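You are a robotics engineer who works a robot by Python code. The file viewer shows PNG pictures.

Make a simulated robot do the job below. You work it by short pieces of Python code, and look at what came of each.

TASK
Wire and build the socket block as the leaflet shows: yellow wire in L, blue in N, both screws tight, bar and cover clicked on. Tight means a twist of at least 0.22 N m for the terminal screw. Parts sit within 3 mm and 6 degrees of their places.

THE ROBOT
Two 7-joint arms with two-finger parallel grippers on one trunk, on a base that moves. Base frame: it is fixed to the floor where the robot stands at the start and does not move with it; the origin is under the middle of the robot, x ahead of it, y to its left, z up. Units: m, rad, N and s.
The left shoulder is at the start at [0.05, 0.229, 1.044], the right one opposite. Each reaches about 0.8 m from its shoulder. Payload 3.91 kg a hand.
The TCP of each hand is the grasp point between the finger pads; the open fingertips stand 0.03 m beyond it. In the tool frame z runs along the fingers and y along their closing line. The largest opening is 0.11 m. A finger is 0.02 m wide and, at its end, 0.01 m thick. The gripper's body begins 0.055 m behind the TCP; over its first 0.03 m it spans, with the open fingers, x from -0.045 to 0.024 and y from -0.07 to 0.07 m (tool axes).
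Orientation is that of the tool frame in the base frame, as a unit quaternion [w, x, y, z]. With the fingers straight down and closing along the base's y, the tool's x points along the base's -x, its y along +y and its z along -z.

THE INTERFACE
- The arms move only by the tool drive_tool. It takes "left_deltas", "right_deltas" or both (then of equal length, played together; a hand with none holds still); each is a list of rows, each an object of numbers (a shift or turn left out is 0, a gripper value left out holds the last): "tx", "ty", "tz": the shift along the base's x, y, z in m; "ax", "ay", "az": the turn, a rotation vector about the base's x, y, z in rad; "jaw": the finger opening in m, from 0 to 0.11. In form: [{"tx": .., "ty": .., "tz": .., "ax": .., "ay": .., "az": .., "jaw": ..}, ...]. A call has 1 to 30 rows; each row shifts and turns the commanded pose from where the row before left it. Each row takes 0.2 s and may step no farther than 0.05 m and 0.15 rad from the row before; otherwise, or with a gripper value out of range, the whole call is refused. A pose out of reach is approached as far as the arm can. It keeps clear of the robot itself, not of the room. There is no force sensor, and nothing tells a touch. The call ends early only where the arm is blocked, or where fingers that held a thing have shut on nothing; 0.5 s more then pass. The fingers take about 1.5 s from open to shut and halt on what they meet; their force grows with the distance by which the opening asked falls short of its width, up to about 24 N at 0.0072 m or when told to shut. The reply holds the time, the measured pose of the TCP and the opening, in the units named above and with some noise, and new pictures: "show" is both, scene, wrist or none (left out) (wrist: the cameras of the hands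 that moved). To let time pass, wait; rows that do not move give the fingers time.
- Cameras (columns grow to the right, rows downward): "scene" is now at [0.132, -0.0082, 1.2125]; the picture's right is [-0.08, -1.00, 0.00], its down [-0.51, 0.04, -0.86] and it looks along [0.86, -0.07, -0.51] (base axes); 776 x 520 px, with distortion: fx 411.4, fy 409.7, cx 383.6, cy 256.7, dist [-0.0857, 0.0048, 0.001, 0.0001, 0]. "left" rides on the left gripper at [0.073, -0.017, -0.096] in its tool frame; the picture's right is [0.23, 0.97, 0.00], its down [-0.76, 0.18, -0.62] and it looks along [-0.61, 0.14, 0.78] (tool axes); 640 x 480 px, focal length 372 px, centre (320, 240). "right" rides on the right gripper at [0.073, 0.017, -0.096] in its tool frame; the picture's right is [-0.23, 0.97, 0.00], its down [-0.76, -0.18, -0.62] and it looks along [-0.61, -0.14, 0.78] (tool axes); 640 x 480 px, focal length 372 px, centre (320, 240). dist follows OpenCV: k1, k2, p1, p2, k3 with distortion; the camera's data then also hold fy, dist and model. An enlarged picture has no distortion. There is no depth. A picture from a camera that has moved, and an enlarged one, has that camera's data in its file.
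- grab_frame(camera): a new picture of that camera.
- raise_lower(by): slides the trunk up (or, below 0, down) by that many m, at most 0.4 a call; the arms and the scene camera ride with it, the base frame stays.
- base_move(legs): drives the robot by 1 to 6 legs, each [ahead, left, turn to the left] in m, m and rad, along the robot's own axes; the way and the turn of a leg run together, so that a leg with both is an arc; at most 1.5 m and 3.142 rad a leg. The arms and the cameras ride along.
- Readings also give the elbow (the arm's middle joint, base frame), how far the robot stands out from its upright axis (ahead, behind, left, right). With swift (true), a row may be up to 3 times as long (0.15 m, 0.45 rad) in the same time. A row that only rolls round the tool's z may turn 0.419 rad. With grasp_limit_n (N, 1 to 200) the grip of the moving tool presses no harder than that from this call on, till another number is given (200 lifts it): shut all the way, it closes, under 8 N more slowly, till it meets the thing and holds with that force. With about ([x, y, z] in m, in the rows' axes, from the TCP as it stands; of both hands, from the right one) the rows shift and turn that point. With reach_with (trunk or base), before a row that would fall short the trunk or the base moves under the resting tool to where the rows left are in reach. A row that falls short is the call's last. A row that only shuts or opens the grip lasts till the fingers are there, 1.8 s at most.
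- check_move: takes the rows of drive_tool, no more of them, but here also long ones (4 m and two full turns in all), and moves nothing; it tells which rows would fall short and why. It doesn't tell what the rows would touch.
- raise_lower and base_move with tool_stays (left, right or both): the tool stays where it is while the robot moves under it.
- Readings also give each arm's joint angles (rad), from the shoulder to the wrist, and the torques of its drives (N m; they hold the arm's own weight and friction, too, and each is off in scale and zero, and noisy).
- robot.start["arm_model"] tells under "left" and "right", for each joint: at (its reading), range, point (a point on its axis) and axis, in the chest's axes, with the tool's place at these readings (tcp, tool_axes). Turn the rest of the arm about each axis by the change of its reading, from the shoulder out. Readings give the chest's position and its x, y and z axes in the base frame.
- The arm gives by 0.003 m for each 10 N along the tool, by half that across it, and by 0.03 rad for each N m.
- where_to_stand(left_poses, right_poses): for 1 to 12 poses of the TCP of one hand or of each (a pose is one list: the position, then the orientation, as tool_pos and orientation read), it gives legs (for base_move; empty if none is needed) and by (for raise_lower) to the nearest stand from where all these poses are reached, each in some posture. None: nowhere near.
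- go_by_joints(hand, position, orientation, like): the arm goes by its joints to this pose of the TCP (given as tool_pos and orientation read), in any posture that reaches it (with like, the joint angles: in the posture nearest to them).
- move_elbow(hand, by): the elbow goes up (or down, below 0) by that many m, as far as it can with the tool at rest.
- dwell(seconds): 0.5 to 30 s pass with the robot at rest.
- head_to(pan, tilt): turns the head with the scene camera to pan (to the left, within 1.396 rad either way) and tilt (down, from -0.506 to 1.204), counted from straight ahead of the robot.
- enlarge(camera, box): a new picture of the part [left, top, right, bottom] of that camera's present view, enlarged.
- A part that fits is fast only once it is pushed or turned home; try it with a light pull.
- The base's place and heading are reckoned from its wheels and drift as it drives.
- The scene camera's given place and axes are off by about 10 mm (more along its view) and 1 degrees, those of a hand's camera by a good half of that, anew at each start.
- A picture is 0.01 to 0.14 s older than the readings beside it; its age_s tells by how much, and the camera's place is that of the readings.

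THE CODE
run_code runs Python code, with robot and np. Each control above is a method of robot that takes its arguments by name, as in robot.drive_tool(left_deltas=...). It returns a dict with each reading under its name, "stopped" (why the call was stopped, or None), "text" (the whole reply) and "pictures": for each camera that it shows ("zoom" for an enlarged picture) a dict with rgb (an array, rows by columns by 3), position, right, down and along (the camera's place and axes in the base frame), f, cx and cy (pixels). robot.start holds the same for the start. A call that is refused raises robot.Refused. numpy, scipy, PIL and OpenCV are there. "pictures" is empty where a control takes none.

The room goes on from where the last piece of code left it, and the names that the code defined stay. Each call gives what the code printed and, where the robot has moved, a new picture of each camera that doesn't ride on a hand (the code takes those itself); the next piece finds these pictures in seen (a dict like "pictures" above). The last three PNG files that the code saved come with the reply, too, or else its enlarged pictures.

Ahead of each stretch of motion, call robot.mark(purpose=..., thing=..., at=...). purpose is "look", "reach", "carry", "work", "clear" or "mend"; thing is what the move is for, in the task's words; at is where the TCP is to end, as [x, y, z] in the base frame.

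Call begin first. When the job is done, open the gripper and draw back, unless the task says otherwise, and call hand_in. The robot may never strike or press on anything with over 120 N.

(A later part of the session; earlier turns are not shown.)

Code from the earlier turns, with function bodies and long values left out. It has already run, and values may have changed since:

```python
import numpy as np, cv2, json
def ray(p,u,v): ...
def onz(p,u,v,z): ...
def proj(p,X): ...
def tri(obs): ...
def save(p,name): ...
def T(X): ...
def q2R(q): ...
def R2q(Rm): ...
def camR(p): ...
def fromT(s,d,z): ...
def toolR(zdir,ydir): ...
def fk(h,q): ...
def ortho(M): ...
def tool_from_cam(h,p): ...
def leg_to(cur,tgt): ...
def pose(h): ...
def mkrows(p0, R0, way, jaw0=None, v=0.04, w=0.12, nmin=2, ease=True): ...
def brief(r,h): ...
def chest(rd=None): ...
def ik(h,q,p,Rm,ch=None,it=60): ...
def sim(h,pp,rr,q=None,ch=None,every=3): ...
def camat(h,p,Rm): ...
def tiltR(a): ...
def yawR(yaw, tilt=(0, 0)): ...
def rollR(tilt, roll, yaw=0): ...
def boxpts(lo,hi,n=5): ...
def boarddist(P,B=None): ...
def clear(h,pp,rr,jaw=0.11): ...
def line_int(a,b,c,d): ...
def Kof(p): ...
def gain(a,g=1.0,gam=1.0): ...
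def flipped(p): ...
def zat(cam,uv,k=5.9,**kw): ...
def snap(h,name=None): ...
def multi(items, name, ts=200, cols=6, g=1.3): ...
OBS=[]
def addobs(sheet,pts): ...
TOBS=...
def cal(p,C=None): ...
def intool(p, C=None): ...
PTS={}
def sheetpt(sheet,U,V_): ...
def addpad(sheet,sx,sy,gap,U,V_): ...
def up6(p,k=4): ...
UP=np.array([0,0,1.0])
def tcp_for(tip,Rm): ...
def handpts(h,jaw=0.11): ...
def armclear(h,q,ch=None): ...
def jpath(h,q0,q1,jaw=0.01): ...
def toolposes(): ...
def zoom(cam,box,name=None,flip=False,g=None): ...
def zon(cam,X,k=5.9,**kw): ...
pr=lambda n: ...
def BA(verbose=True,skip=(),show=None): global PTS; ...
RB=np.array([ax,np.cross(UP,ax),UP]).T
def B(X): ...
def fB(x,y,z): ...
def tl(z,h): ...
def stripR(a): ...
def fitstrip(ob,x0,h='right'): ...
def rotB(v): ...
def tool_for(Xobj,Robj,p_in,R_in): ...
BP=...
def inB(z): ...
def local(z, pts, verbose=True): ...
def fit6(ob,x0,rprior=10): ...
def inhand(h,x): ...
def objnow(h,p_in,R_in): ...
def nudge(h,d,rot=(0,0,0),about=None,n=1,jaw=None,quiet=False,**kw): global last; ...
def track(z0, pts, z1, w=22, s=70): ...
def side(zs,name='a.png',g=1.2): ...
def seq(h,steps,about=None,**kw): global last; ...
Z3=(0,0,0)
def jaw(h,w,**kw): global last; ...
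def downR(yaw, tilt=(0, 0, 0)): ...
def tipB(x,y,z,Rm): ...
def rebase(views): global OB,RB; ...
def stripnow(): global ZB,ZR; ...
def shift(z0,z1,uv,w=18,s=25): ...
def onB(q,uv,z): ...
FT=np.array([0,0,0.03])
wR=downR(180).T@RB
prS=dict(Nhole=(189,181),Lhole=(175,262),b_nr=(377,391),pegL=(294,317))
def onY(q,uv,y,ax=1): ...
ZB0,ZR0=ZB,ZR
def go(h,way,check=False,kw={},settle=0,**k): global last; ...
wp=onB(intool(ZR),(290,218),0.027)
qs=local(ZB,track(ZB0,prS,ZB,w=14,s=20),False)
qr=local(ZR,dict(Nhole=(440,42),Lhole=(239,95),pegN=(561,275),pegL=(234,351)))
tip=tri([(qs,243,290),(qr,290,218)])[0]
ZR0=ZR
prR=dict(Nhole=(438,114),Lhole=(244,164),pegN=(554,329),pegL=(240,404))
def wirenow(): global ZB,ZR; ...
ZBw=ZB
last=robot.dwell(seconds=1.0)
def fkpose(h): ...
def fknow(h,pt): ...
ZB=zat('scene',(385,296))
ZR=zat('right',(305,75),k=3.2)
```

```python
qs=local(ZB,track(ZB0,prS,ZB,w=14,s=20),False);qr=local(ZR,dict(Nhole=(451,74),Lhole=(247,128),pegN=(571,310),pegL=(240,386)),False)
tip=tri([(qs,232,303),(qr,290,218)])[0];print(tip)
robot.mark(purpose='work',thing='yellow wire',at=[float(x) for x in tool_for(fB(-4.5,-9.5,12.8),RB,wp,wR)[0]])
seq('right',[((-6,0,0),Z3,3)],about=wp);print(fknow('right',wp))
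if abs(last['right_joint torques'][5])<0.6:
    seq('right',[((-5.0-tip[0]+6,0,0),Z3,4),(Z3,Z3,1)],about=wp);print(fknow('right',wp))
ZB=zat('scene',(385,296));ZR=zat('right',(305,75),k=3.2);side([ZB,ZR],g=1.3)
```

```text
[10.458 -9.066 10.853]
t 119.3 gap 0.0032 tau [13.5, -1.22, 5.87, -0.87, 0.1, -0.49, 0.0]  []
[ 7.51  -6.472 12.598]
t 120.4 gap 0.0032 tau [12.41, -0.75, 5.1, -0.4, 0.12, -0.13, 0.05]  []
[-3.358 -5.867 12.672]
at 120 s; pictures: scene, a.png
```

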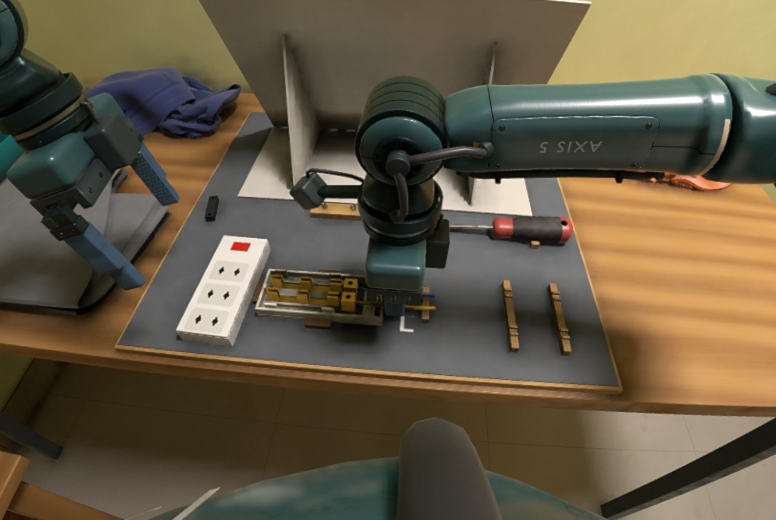

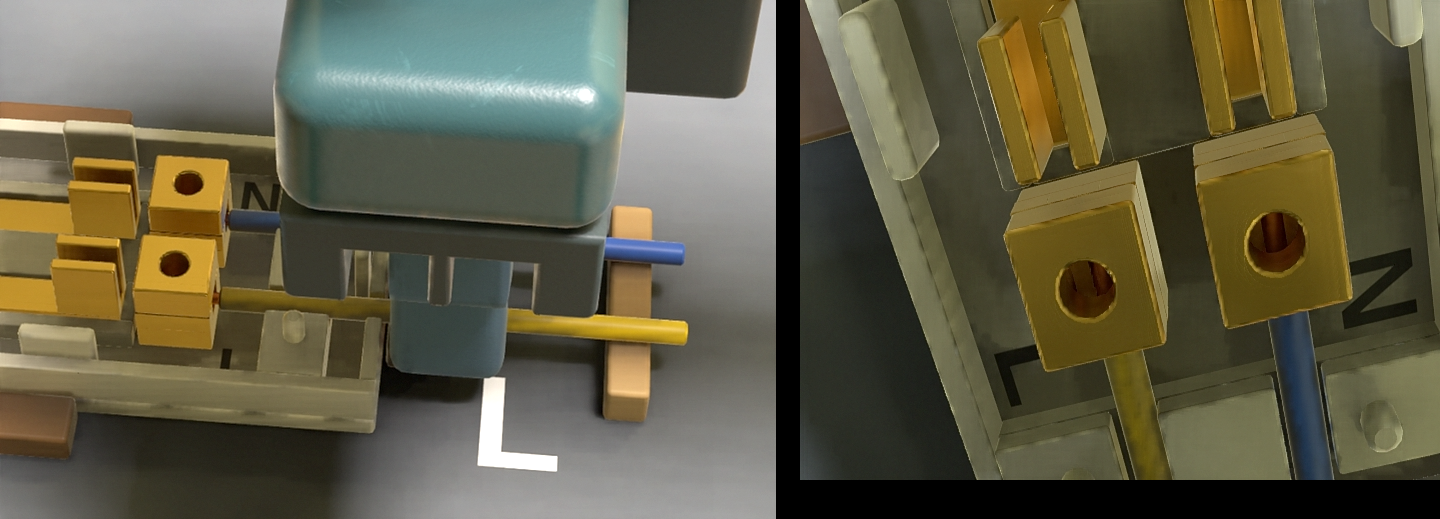

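```python
seq('right',[((-0.9,0,0),Z3,2)],about=wp);print(fknow('right',wp))
robot.mark(purpose='clear',thing='yellow wire',at=[float(x) for x in fB(190,10,60)])
if jaw('right',0.008)<0.0065: last=robot.dwell(seconds=0.5);print(last['right_finger_gap'])
def go2(ways,check=False,settle=0,**k):
    global last
    rows={};out={}
    for h,way in ways.items():
        p0,R0=pose(h);rows[h],pp,rr=mkrows(p0,R0,way,jaw0=-1,**k);out[h]=(pp,rr)
    n=max(len(r_) for r_ in rows.values())+settle
    for h in rows: rows[h]=rows[h]+[{'tx':0.0}]*(n-len(rows[h]))
    t=robot.check_move(**{h+'_deltas':r_[:30] for h,r_ in rows.items()})['text']
    if check: print(n,t);return out
    if 'every row is in reach' not in t: raise RuntimeError(t)
    for i in range(0,n,30):
        last=robot.drive_tool(**{h+'_deltas':r_[i:i+30] for h,r_ in rows.items()})
        if last['stopped']: break
    for h in ways: print(h,'t',last['t'],last['stopped'] or '','gap',last[h+'_finger_gap'],'q',np.round(last[h+'_joint angles'],2),'tau',last[h+'_joint torques'],'err',np.round(RB.T@(pose(h)[0]-ways[h][-1][0])*1e3,1),[l for l in last['text'].split('\n') if l.split(':')[0] not in robot.start and 'joints allow' not in l])
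BA(verbose=False)
sL,sR_=B(PTS['scrL']),B(PTS['scrR']);print(sL,sR_)
Rw=downR(180,(0,75,0));p0,R0=pose('right')
Rs=downR(270,(4,0,0))
ways={'right':[(p0+0.02*UP,R0),(fB(130,0,85),downR(180,(0,30,0)),0.05),(fB(190,0,62),Rw)],
      'left':[(tipB(-60,105,62,Rs),downR(245,(4,0,0)),0.02),(tipB(sR_[0],sR_[1],26,Rs),Rs)]}
o=go2(ways,check=True,w=0.14);clear('left',*o['left'],0.03);sim('right',*o['right'],every=20);q=sim('left',*o['left'],every=20);print(armclear('left',q))
```

```text
t 121.0 gap 0.0032 tau [12.06, -1.46, 5.64, -0.23, 0.1, -0.18, 0.04]  []
[-3.841 -6.145 12.68 ]
t 121.8 gap 0.0086 
[-54.416 146.25   15.395] [-14.494 146.058  15.486]
12 every row is in reach
board clearance 0.041 at 12 max d 0.269
0 [ 1.63  0.2  -1.7   1.79 -1.54  1.45 -0.01] 0.0 elb [0.304 0.057 1.058] wr [0.602 0.075 1.02 ]
11 [ 0.85  1.11 -1.17  1.95 -0.62  0.79 -1.48] 0.0 elb [ 0.078 -0.13   0.947] wr [0.277 0.091 0.902]
0 [ 1.47  1.28 -1.25  2.09  1.82 -1.59 -0.55] 0.0 elb [ 1.098 -0.142  1.037] wr [0.899 0.074 1.1  ]
12 [ 1.49  0.42 -1.46  1.44  1.42 -1.6   1.04] 0.0 elb [0.913 0.042 1.02 ] wr [0.668 0.215 1.037]
0.082758321333391
at 122 s; pictures: scene
```

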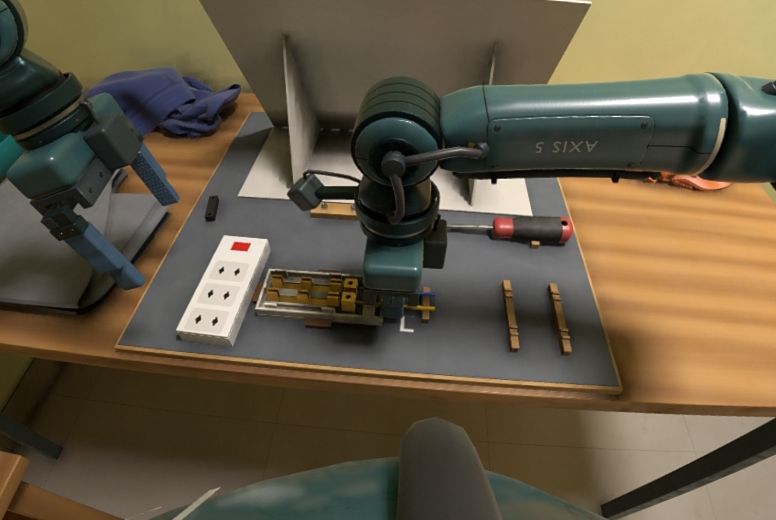

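```python
ways['right']=[(p0+0.024*UP,R0),(fB(130,0,85),downR(180,(0,30,0))),(fB(190,0,62),Rw,0.05)]
robot.mark(purpose='reach',thing='first terminal screw',at=[float(x) for x in tipB(sR_[0],sR_[1],11,Rs)])
go2(ways,w=0.14,settle=1)
ZL=zon('left',PTS['scrR'],k=3);ZR=zon('right',fB(0,0,25));side([ZL,ZR],g=1.3)
print(fknow('left',FT),B(pose('left')[0]+Rs@FT))
```

```text
right t 124.7  gap 0.0503 q [ 0.84  1.1  -1.15  1.94 -0.63  0.8  -1.48] tau [9.78, 3.72, 5.22, 1.38, 0.7, -0.05, 0.01] err [-0.2  2.  -0.1] []
left t 124.7  gap 0.0195 q [ 1.48  0.4  -1.46  1.43  1.41 -1.61  1.04] tau [15.41, 0.47, 6.37, 0.6, -0.05, 0.03, -0.13] err [ 0.5 -0.9 -1. ] []
[-13.037 147.826  25.699] [-14.018 145.134  25.039]
at 125 s; pictures: scene, a.png
```

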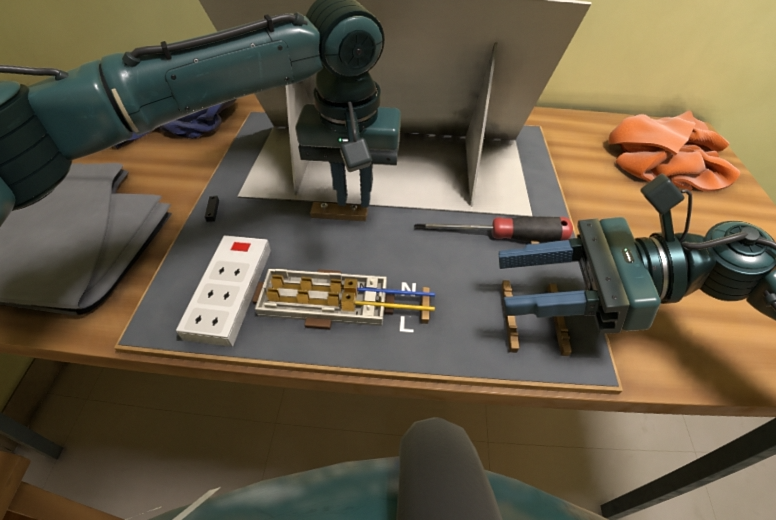

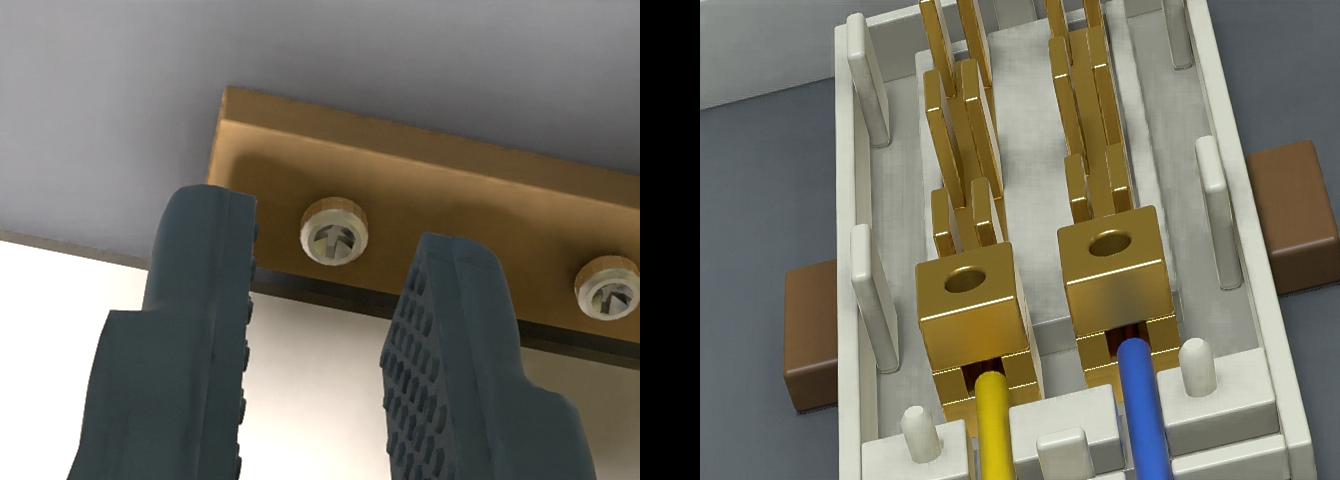

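```python
TOBS+=[(ZL,1,-1,0.0195,257,196),(ZL,1,1,0.0195,422,232),(ZL,-1,1,0.0195,379,368)]
OBS+=[('scrR',ZL,333,241),('scrL',ZL,606,297)]
BA(show=('scrR','scrL'))
ql=inB(ZL);a=onB(ql,(227,87),0);print('block',a,onY(ql,(221,120),a[1]))
s1=onB(ql,(333,241),15.6);s2=onB(ql,(606,297),15.6);print(s1,s2,np.linalg.norm(s1-s2),'head dia',np.linalg.norm(onB(ql,(300,231),13.5)-onB(ql,(368,236),13.5)))
p0,R0=pose('left');ft=B(p0+R0@FT);print(ft)
d=np.array([s1[0]-ft[0],s1[1]+0.3-ft[1],11.2-25.5]);print(d)
seq('left',[(d*[1,1,0.35],Z3,1,0.016),(d*[0,0,0.65],Z3,3),(Z3,Z3,1)]);print(fknow('left',FT))
ZL=zat('left',(315,200),k=5.9);ZB=zon('scene',PTS['scrR']);side([ZB,ZL],g=1.5)
```

```text
clipR 1 right [0.  5.5]
mat_fr 1 right [1.  6.6]
ytip 3 right [-4.7  1.1]
ytip 3 right [4.6 0.4]
R:s1 3 scene [1.2 8.5]
sw 3 left [5.  0.1]
scrR 3 left [-8.9 -0.1]
scrL 3 left [-4.6  0.1]
pad left -1 1 0.1099 [ 0.5 -4.1]
pad left -1 1 0.0195 [  1.5 -13.9]
cost 94.1 121 pad [-0.313  0.669]
right [ 10.49  -4.09  -2.33  -3.74  -2.39 -13.1 ] [0.97 0.62 0.64 0.14 0.17 0.28]
left [ -8.71 -12.44  -2.18  -1.71  -5.44   2.66] [1.24 1.17 1.09 0.21 0.21 0.29]
scene [ 0.59  1.57 -6.64 -0.33 -0.56  3.49] [1.01 0.84 0.67 0.44 0.61 0.31]
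scrL [0.708 0.23  0.806] [0.15 0.14 0.24]
scrR [0.668 0.23  0.806] [0.13 0.13 0.24]
block [  1.567 134.793   0.   ] [  1.779 134.793   9.093]
[-15.829 145.354  15.6  ] [-54.992 145.543  15.6  ] 39.16296293525675 head dia 9.255436711651534
[-14.261 145.096  25.037]
[ -1.569   0.558 -14.3  ]
t 125.8 gap 0.0154 tau [14.73, -0.41, 6.18, 0.9, -0.1, -0.01, -0.08]  []
[-14.432 149.416  12.55 ]
at 126 s; pictures: scene, a.png
```

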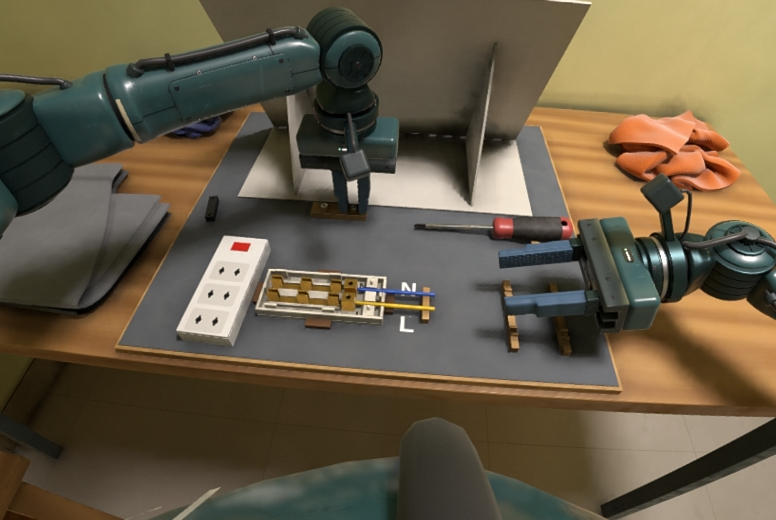

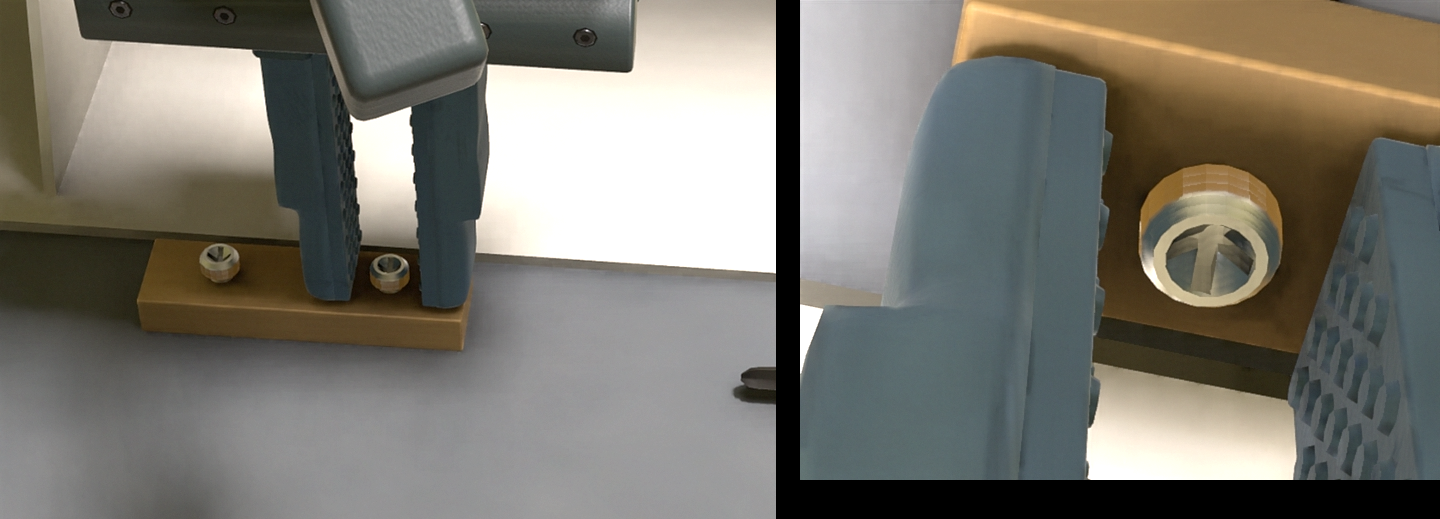

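```python
TOBS.pop()
seq('left',[((0,0,-2.3),Z3,2)]);print(fknow('left',FT))
g=jaw('left',0.0)
ZL=zat('left',(315,200),k=5.9)
if 0.005<g<0.0105:
    p0,R0=pose('left');cR_=Rs.T@RB;cp_=FT+cR_@[0,0,-0.010]
    robot.mark(purpose='carry',thing='first terminal screw',at=[float(x) for x in tool_for(fB(0,9.5,17),RB,cp_,cR_)[0]])
    seq('left',[((0,0,16),Z3,3)])
    go('left',[tool_for(fB(-10,100,40),RB,cp_,cR_),tool_for(fB(0,20,39),RB,cp_,cR_),tool_for(fB(0,9.5,29),RB,cp_,cR_)],v=0.025,settle=1)
    print(fknow('left',cp_))
    ZL=zat('left',(315,195),k=5.9);ZR=zon('right',fB(0,0,27));side([ZL,ZR],g=1.3)
```

```text
t 126.3 gap 0.0153 tau [12.7, -0.24, 5.06, 0.63, -0.13, 0.13, -0.07]  []
[-14.435 148.993  11.109]
t 126.9 gap 0.0081 
t 127.9 gap 0.0081 tau [15.49, 0.09, 6.13, 0.54, 0.01, -0.07, -0.13]  []
t 129.8  gap 0.0081 q [ 1.47  0.53 -1.44  1.99  1.46 -1.68  1.46] tau [12.46, 0.62, 6.29, 0.93, 0.01, 0.0, -0.16] err [-1.6  1.   0.4] []
[-1.05  12.177 28.981]
at 130 s; pictures: scene, a.png
```

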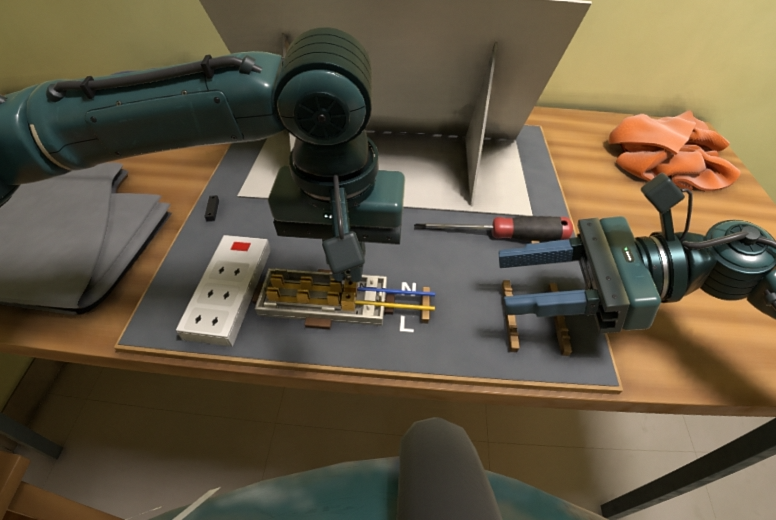

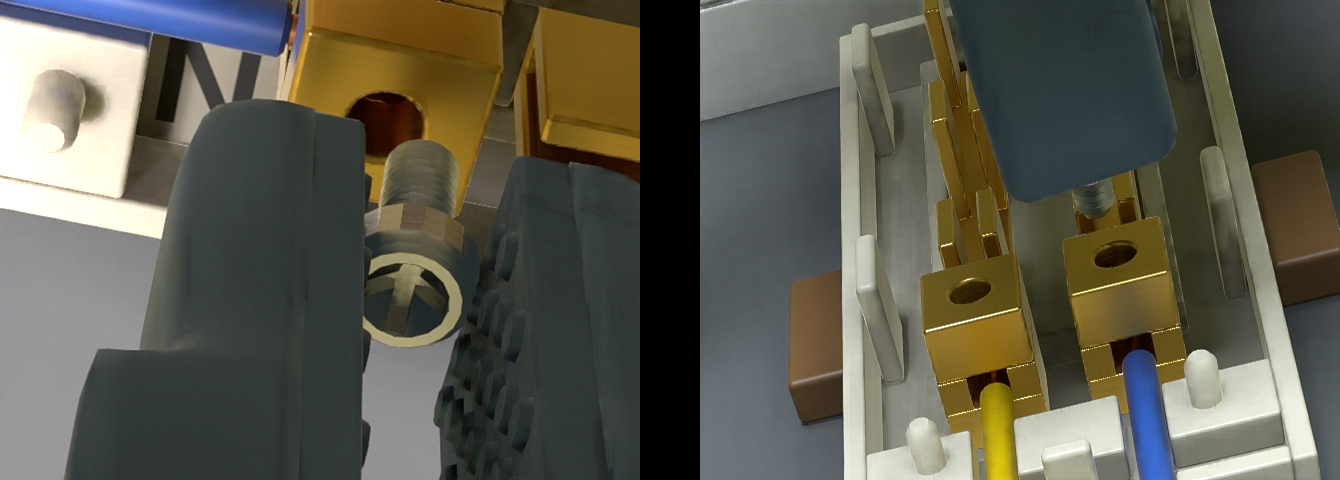

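```python
prR=dict(Nhole=(415,254),Lhole=(269,290),pegN=(500,355),pegL=(221,423));ZR0=ZR
prL=dict(Nhole=(386,127),pegN=(47,138));ZL0=ZL
qr=local(ZR,prR);ql=local(ZL,prL)
tip,e=tri([(ql,422,171),(qr,397,208)]);print(tip,e,'head pred',proj(ql,tip+[0,0,14]),'hole dia',np.linalg.norm(onB(ql,(345,122),23)-onB(ql,(426,132),23)),'shank',np.linalg.norm(onB(ql,(384,178),32)-onB(ql,(458,188),32)))
d=np.array([0,9.5,24.5])-tip
seq('left',[(d,Z3,2),(Z3,Z3,1)]);print(d,fknow('left',cp_))
ZL=zat('left',(315,195),k=5.9);ZR=zon('right',fB(0,0,27));side([ZL,ZR],g=1.3)
```

```text
right shift [ 1.21 -1.34  0.89] res [-0.6 -3.1  0.9 -2.9  0.8  2.9 -1.5  3. ]
left shift [ 0.12 -1.28 -0.44] res [ 0.4  2.5 -0.4 -2.8]
[-2.331  8.623 28.015] [array([-0.5, -4.5]), array([ 1.5, -2.1])] head pred [420.305 291.762] hole dia 5.704956452710502 shank 4.968416699824256
t 130.4 gap 0.0081 tau [12.22, 0.15, 6.04, 0.77, -0.13, 0.03, -0.06]  []
[ 2.331  0.877 -3.515] [ 2.997 12.014 26.166]
at 130 s; pictures: scene, a.png
```

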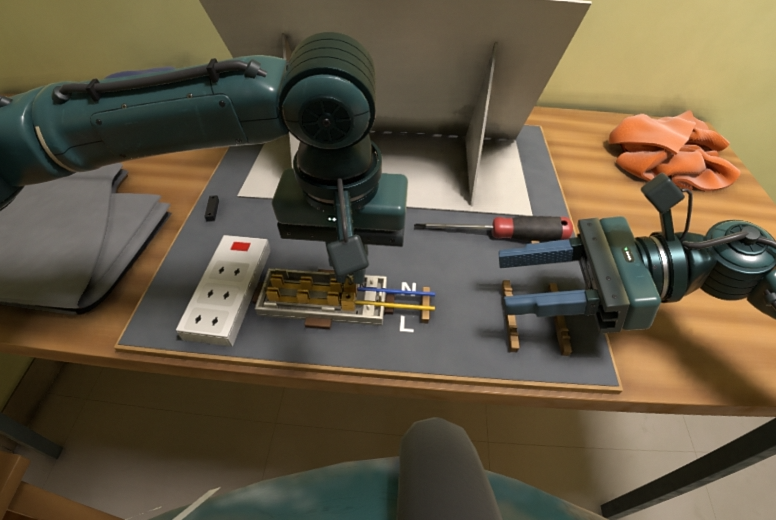

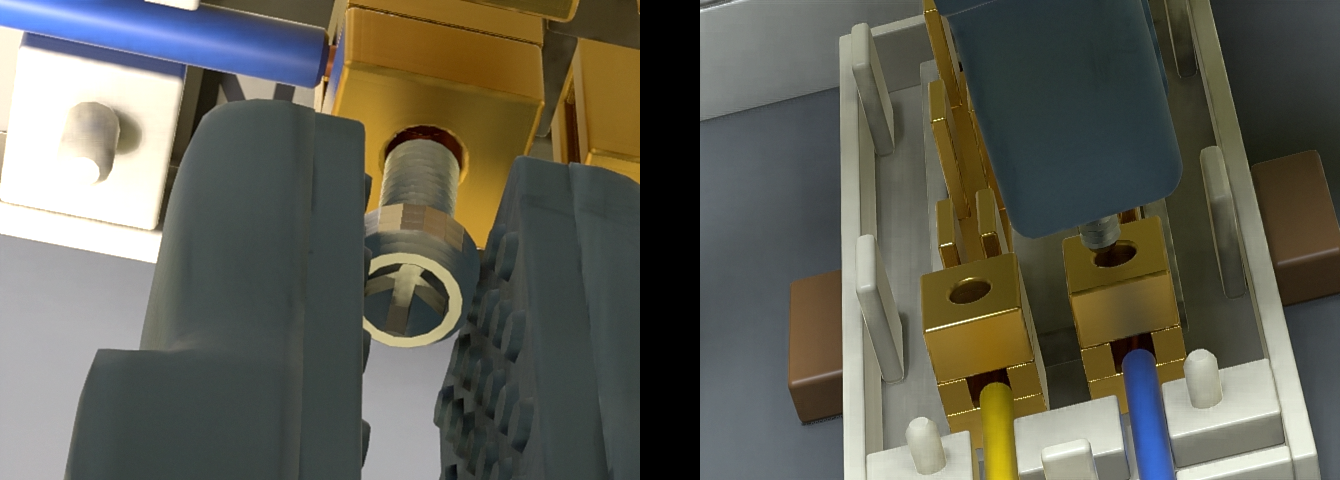

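```python
qr=local(ZR,dict(Nhole=(415,254)),False);ql=local(ZL,dict(Nhole=(425,163)),False)
tip,e=tri([(ql,422,171),(qr,402,242)]);print(tip,e)
d=np.array([0,9.5,23.3])-tip
seq('left',[(d*[1,1,0.5],Z3,1),(d*[0,0,0.5],Z3,1),((0,0,-2.3),Z3,3)]);print(d,fknow('left',cp_))
ZL=zat('left',(315,195),k=5.9);ZR=zon('right',fB(0,0,27));side([ZL,ZR],g=1.3)
```

```text
[ 0.49   8.432 25.349] [array([-0.4, -3.1]), array([ 1. , -1.4])]
t 131.7 gap 0.0081 tau [12.42, -0.01, 5.98, 0.64, -0.03, -0.05, -0.03]  []
[-0.49   1.068 -2.049] [ 2.171 12.54  22.262]
at 132 s; pictures: scene, a.png
```

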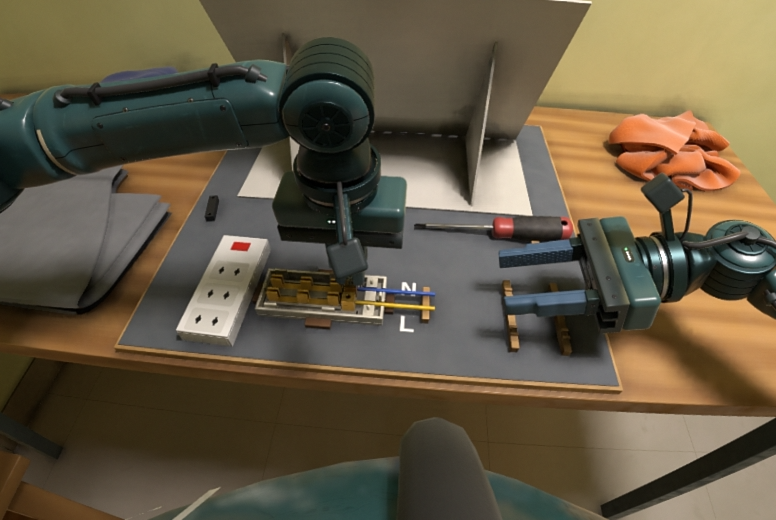

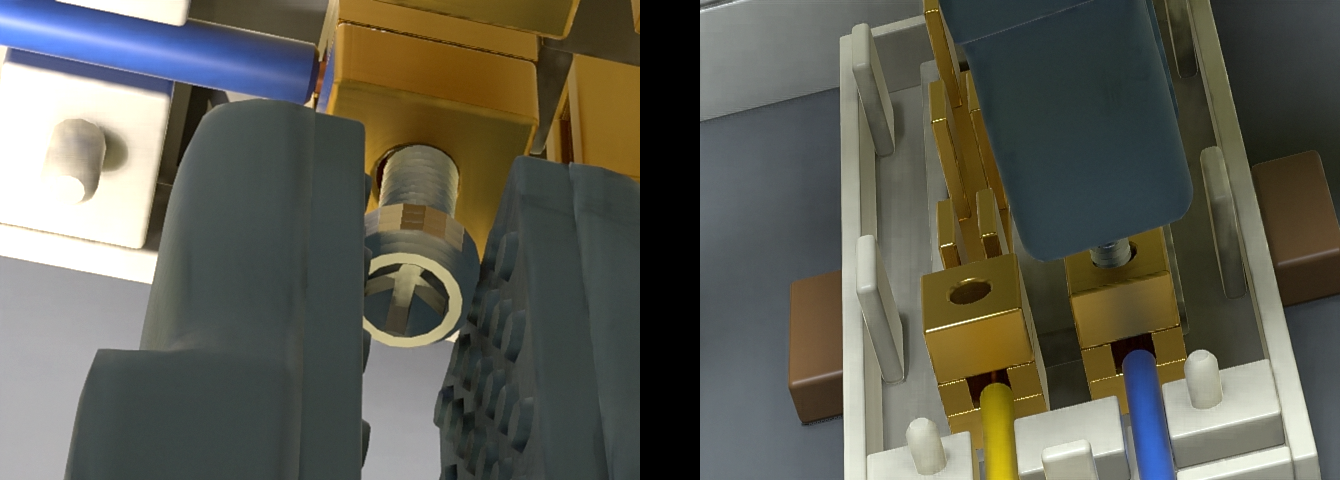

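```python
seq('left',[((0.3,0.3,-3.0),(0,-1.5,0),3),(Z3,Z3,1)],about=cp_);f1=fknow('left',cp_);print(f1)
if last['left_joint torques'][2]>5.2:
    seq('left',[((0,0,-2.5),Z3,3),(Z3,Z3,1)],about=cp_);print(fknow('left',cp_))
ZL=zat('left',(315,195),k=5.9);ZR=zon('right',fB(0,0,27));side([ZL,ZR],g=1.3)
```

```text
t 132.7 gap 0.0081 tau [12.58, -0.74, 6.0, 0.6, -0.19, 0.29, -0.08]  []
[ 1.048 12.291 18.809]
t 133.5 gap 0.0081 tau [11.25, -0.82, 5.47, 0.87, -0.13, 0.67, -0.06]  []
[ 1.627 11.761 18.533]
at 134 s; pictures: scene, a.png
```

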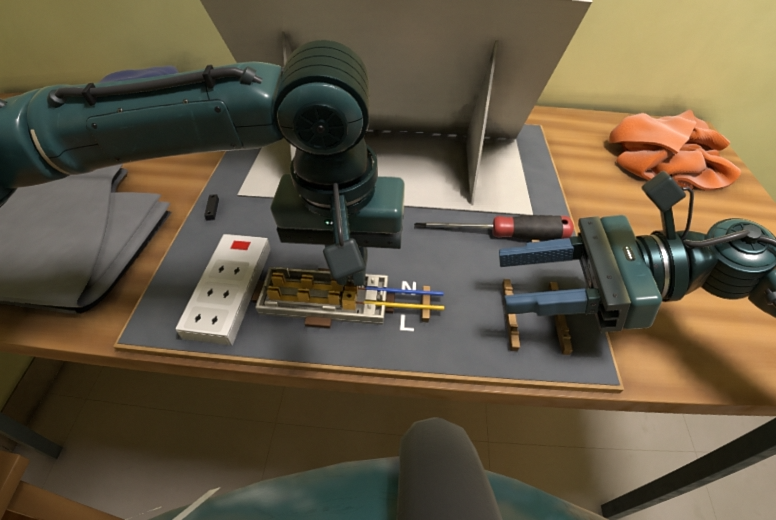

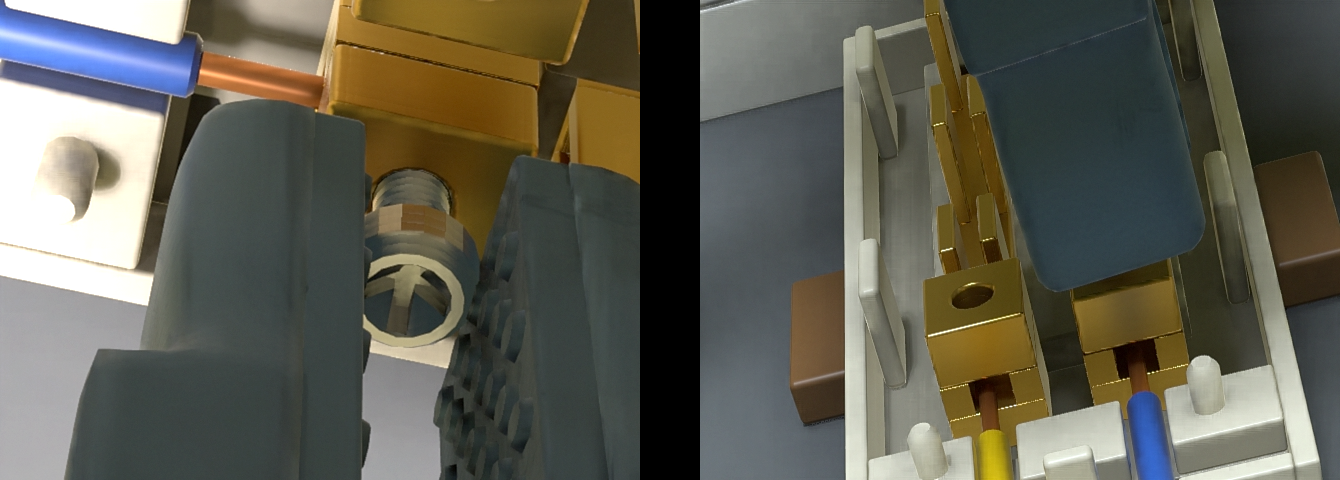

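```python
robot.mark(purpose='clear',thing='first terminal screw',at=[float(x) for x in tipB(0,9.5,50,Rs)])
seq('left',[((0,0,1.5),Z3,1)])
if jaw('left',0.016)<0.013: last=robot.dwell(seconds=0.5);print(last['left_finger_gap'])
p0,R0=pose('left');sL=B(PTS['scrL']);Rh=downR(180,(0,58,0))
ways={'left':[(p0+0.022*UP,R0),(tipB(-45,120,42,Rs),Rs),(tipB(sL[0],sL[1],24,Rs),Rs)],
      'right':[(tipB(135,0,32,Rh),Rh,0.008),(tipB(113,0,14.5,Rh),Rh)]}
o=go2(ways,check=True,v=0.035);clear('left',*o['left'],0.02)
robot.mark(purpose='mend',thing='both wires, slid out of their terminals',at=[float(x) for x in tipB(96,0,14.5,Rh)])
go2(ways,v=0.035,settle=1)
print(fknow('right',FT),fknow('left',FT))
ZB=zoom('scene',[330,240,500,354]);ZR=zat('right',(320,120),k=2);side([ZB,ZR],g=1.2)
ZL=zon('left',PTS['scrL'],k=5.9);save(ZL['rgb'][120:360,160:480],'b.png')
```

```text
t 133.9 gap 0.0081 tau [12.64, -1.03, 6.26, 1.13, -0.01, 0.6, -0.05]  []
t 134.5 gap 0.016 
6 every row is in reach
board clearance 0.043 at 6 max d 0.268
left t 136.2  gap 0.016 q [ 1.47  0.52 -1.45  1.5   1.42 -1.6   0.99] tau [15.53, 0.7, 6.34, 1.47, -0.12, 0.01, 0.01] err [ 0.7 -2.9 -0.3] []
right t 136.2  gap 0.0084 q [ 1.1   0.97 -1.42  2.01 -1.13  0.68 -0.97] tau [10.54, 1.86, 5.58, 1.91, 0.54, -0.47, -0.02] err [-0.2 -1.3 -0.1] []
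[112.07    0.711  14.62 ] [-54.421 144.689  25.163]
at 136 s; pictures: scene, a.png, b.png
```

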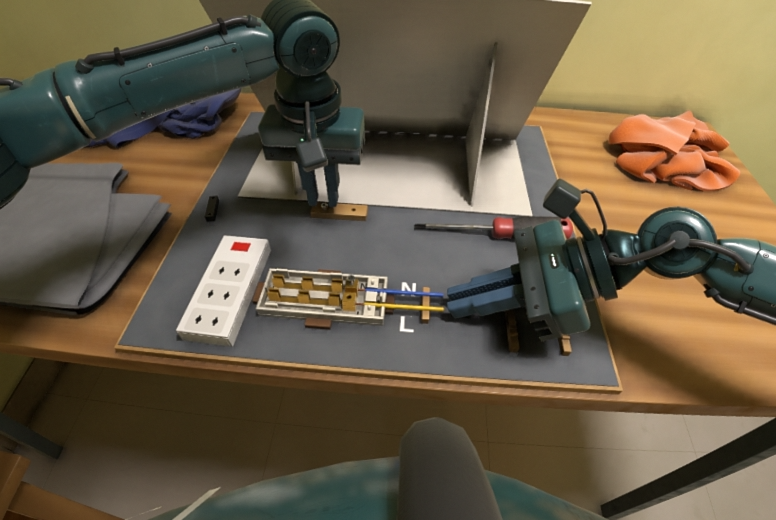

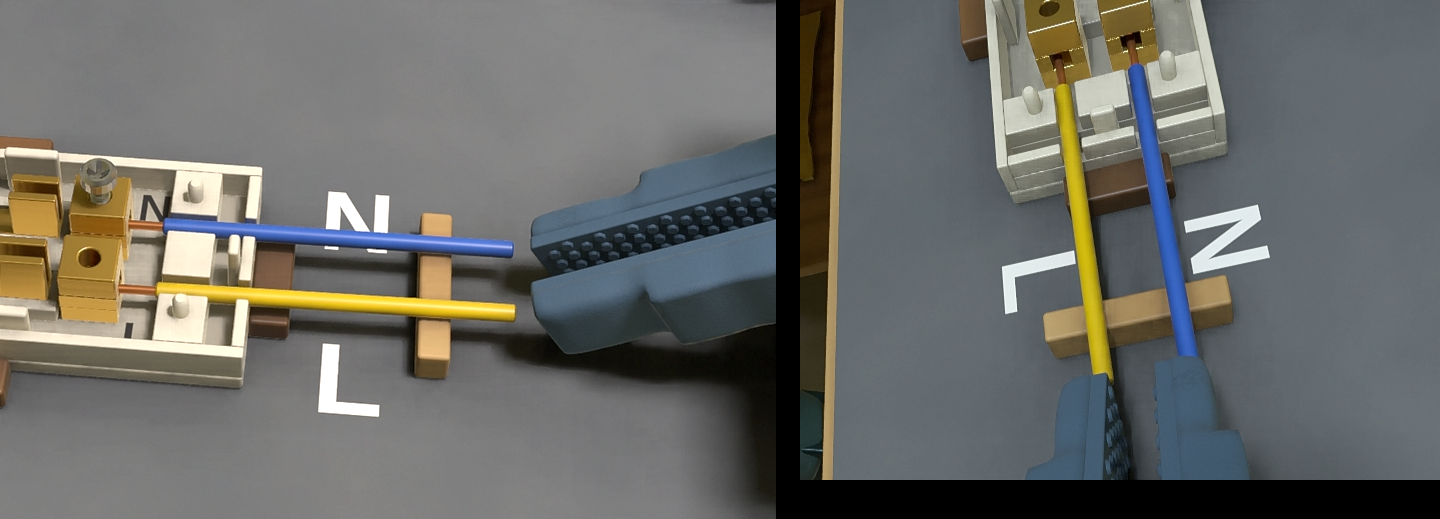

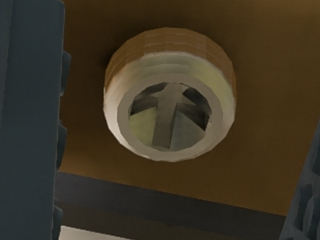

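```python
seq('right',[((-5,1.2,0),Z3,1),((-12.5,0,0),Z3,6),(Z3,Z3,1)]);print(fknow('right',FT))
s1=onB(inB(ZL),(328,241),15.0);p0,R0=pose('left');ft=B(p0+R0@FT);print(s1,ft)
robot.mark(purpose='reach',thing='second terminal screw',at=[float(x) for x in tipB(sL[0],sL[1],10,Rs)])
d=np.array([s1[0]-ft[0],s1[1]-ft[1],10.6-25.1]);print(d)
seq('left',[(d*[1,1,0.35],Z3,1),(d*[0,0,0.65],Z3,3),(Z3,Z3,1)]);print(fknow('left',FT))
ZB=zoom('scene',[330,240,500,354]);ZL=zat('left',(315,200),k=5.9);side([ZB,ZL],g=1.3)
```

```text
t 137.9 gap 0.0084 tau [10.05, 0.86, 4.59, 1.51, 0.3, -0.36, 0.01]  []
[95.847  1.947 15.061]
[-54.89  145.978  15.   ] [-53.961 142.728  23.806]
[ -0.929   3.25  -14.5  ]
t 139.0 gap 0.0159 tau [12.36, 1.03, 5.28, 1.28, -0.02, 0.12, -0.13]  []
[-56.798 148.278  11.347]
at 139 s; pictures: scene, a.png
```

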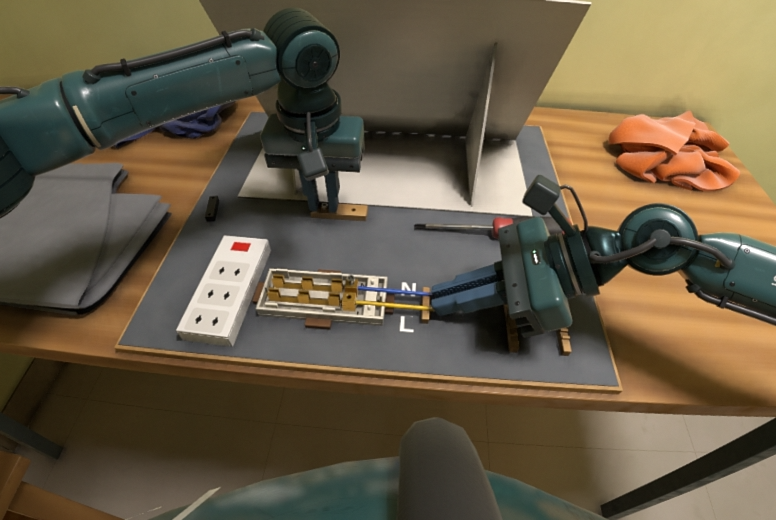

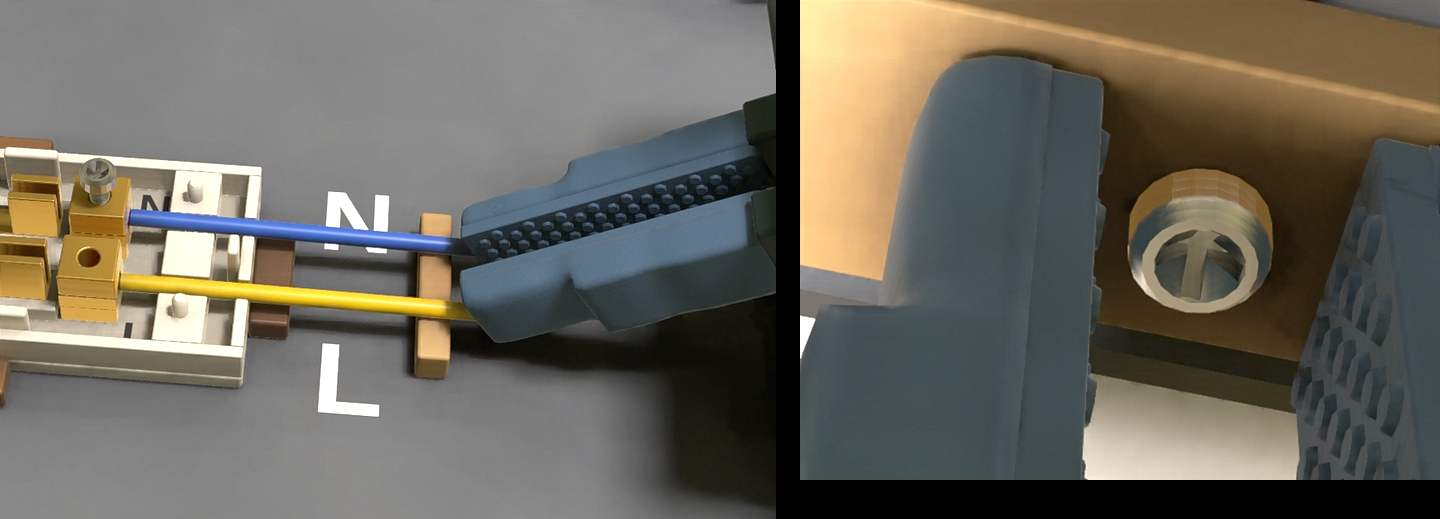

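```python
g=jaw('left',0.0)
seq('right',[((0.6,0,0.6),Z3,1)]);print(fknow('right',FT))
if 0.005<g<0.0105:
    robot.mark(purpose='carry',thing='second terminal screw',at=[float(x) for x in tool_for(fB(0,-9.5,18),RB,cp_,cR_)[0]])
    seq('left',[((0,0,16),Z3,3)])
    go('left',[tool_for(fB(-45,100,44),RB,cp_,cR_),tool_for(fB(-3,-6,44),RB,cp_,cR_),tool_for(fB(1.5,-9.0,29),RB,cp_,cR_)],v=0.025,settle=1)
    print(fknow('left',cp_))
    ZL=zat('left',(315,195),k=5.9);ZR=zon('right',fB(0,-5,23));side([ZL,ZR],g=1.3)
```

```text
t 139.6 gap 0.0085 
t 139.9 gap 0.0084 tau [10.02, 1.63, 4.72, 1.53, 0.34, -0.29, 0.01]  []
[95.461  1.943 15.221]
t 140.8 gap 0.0085 tau [15.17, -0.25, 6.68, 0.76, 0.07, -0.13, -0.02]  []
t 143.0  gap 0.0085 q [ 1.48  0.53 -1.45  2.07  1.46 -1.67  1.54] tau [11.8, 0.74, 5.87, 0.74, 0.04, 0.03, -0.06] err [-0.3 -3.3 -0.9] []
[  0.549 -11.615  29.587]
at 143 s; pictures: scene, a.png
```

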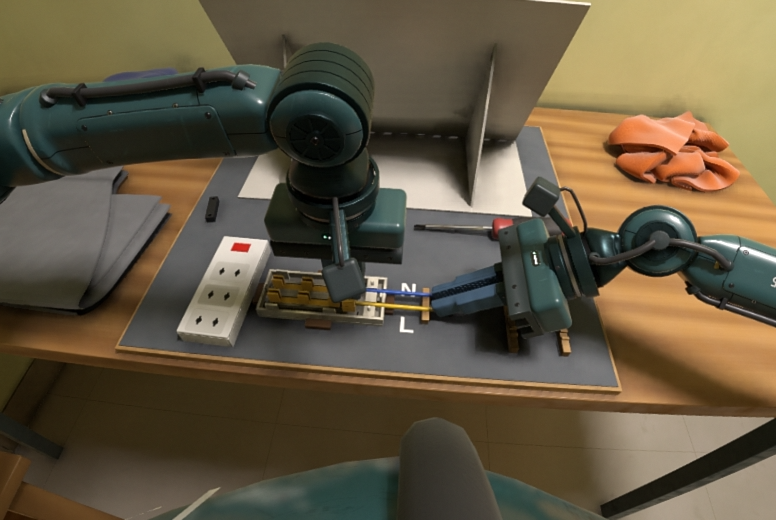

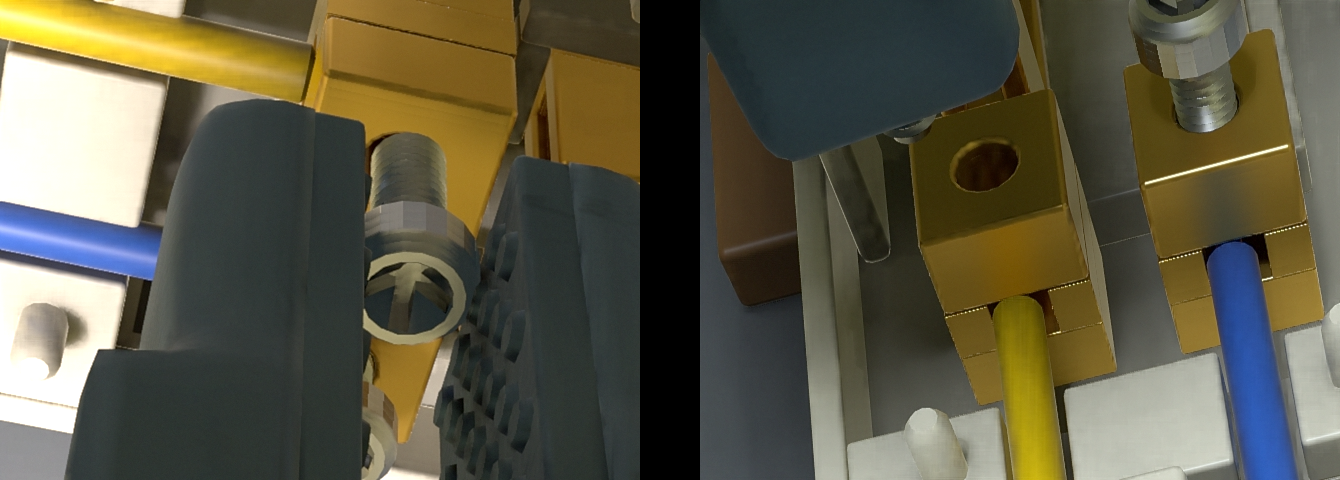

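```python
BP.update(tL_nr=(7.1,-15.85,23),tL_nl=(-7.1,-15.85,23))
ql=local(ZL,dict(tL_nr=(322,77),tL_nl=(514,115),pegN=(33,364)));qr=local(ZR,dict(Lhole=(285,165),Nhole=(506,107),pegL=(228,421)))
tip,e=tri([(ql,409,163),(qr,207,125)]);print(tip,e,'head pred',proj(ql,tip+[0,0,14]))
d=np.array([0,-9.5,24.8])-tip
seq('left',[(d,Z3,2),(Z3,Z3,1)]);print(d,fknow('left',cp_))
ZL=zat('left',(315,195),k=5.9);ZR=zon('right',fB(0,-5,23));side([ZL,ZR],g=1.3)
```

```text
left shift [-0.79 -1.61  2.38] res [-2.5 -2.3  3.   1.6 -0.4  0.9]
right shift [ 1.53 -0.69  2.18] res [ 2.  -2.  -1.1 -2.5 -1.   4.6]
[  0.449 -14.535  28.981] [array([-1.7, -4.6]), array([ 1.7, -4. ])] head pred [405.351 283.299]
t 143.9 gap 0.0085 tau [12.22, 0.75, 6.01, 1.01, -0.04, -0.05, -0.09]  []
[-0.449  5.035 -4.181] [-1.11  -4.424 25.216]
at 144 s; pictures: scene, a.png
```

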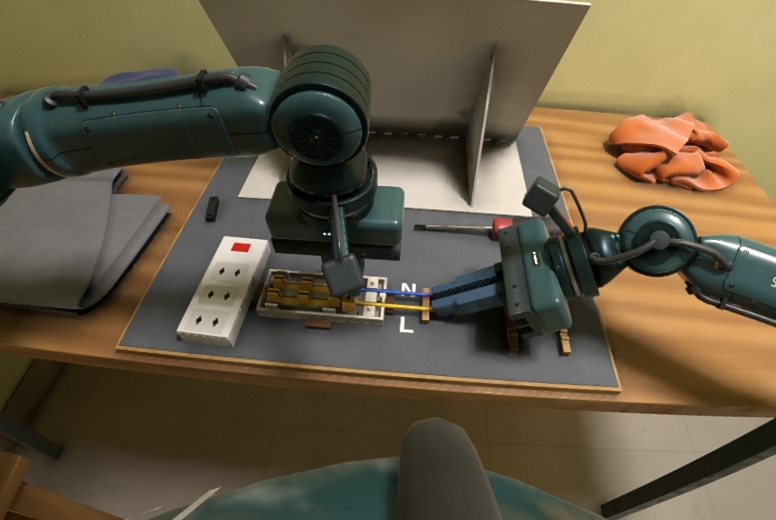

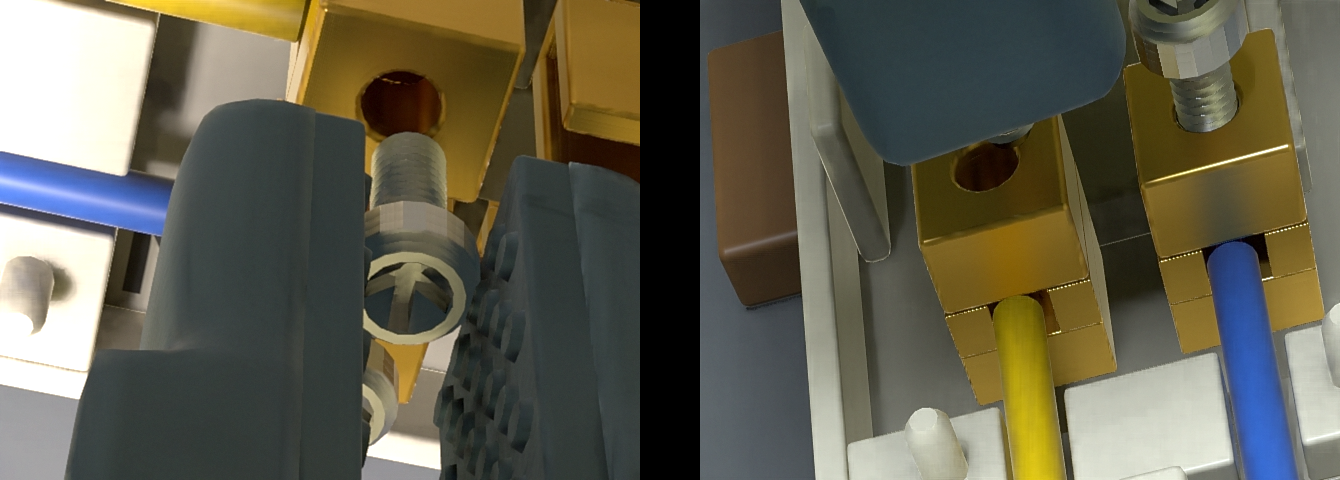

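```python
qr=local(ZR,dict(Lhole=(285,165)),False);ql=local(ZL,dict(Lhole=(402,105)),False)
tip,e=tri([(ql,409,163),(qr,305,126)]);print(tip,e)
off=tip-fknow('left',cp_)
d=np.array([0,-9.5,24.0])-tip
seq('left',[(d*0.92,Z3,2),(Z3,Z3,1)]);t2=fknow('left',cp_)+off;print(t2)
d=np.array([0,-9.5,23.3])-t2
if np.linalg.norm(d[:2])<1.0:
    seq('left',[(d*[.7,.7,1],Z3,2),((0,0,-2.3),Z3,3)]);print(fknow('left',cp_)+off)
ZL=zat('left',(315,195),k=5.9);ZR=zon('right',fB(0,-5,23));side([ZL,ZR],g=1.3)
```

```text
[-1.088 -6.856 25.345] [array([-1.2, -3.4]), array([ 1.4, -2.9])]
t 144.6 gap 0.0085 tau [12.13, -0.22, 5.99, 0.78, -0.04, -0.07, -0.04]  []
[ 0.723 -9.799 25.56 ]
t 145.8 gap 0.0085 tau [11.95, 0.33, 6.04, 1.06, -0.08, -0.05, -0.04]  []
[ -0.261 -10.309  20.629]
at 146 s; pictures: scene, a.png
```

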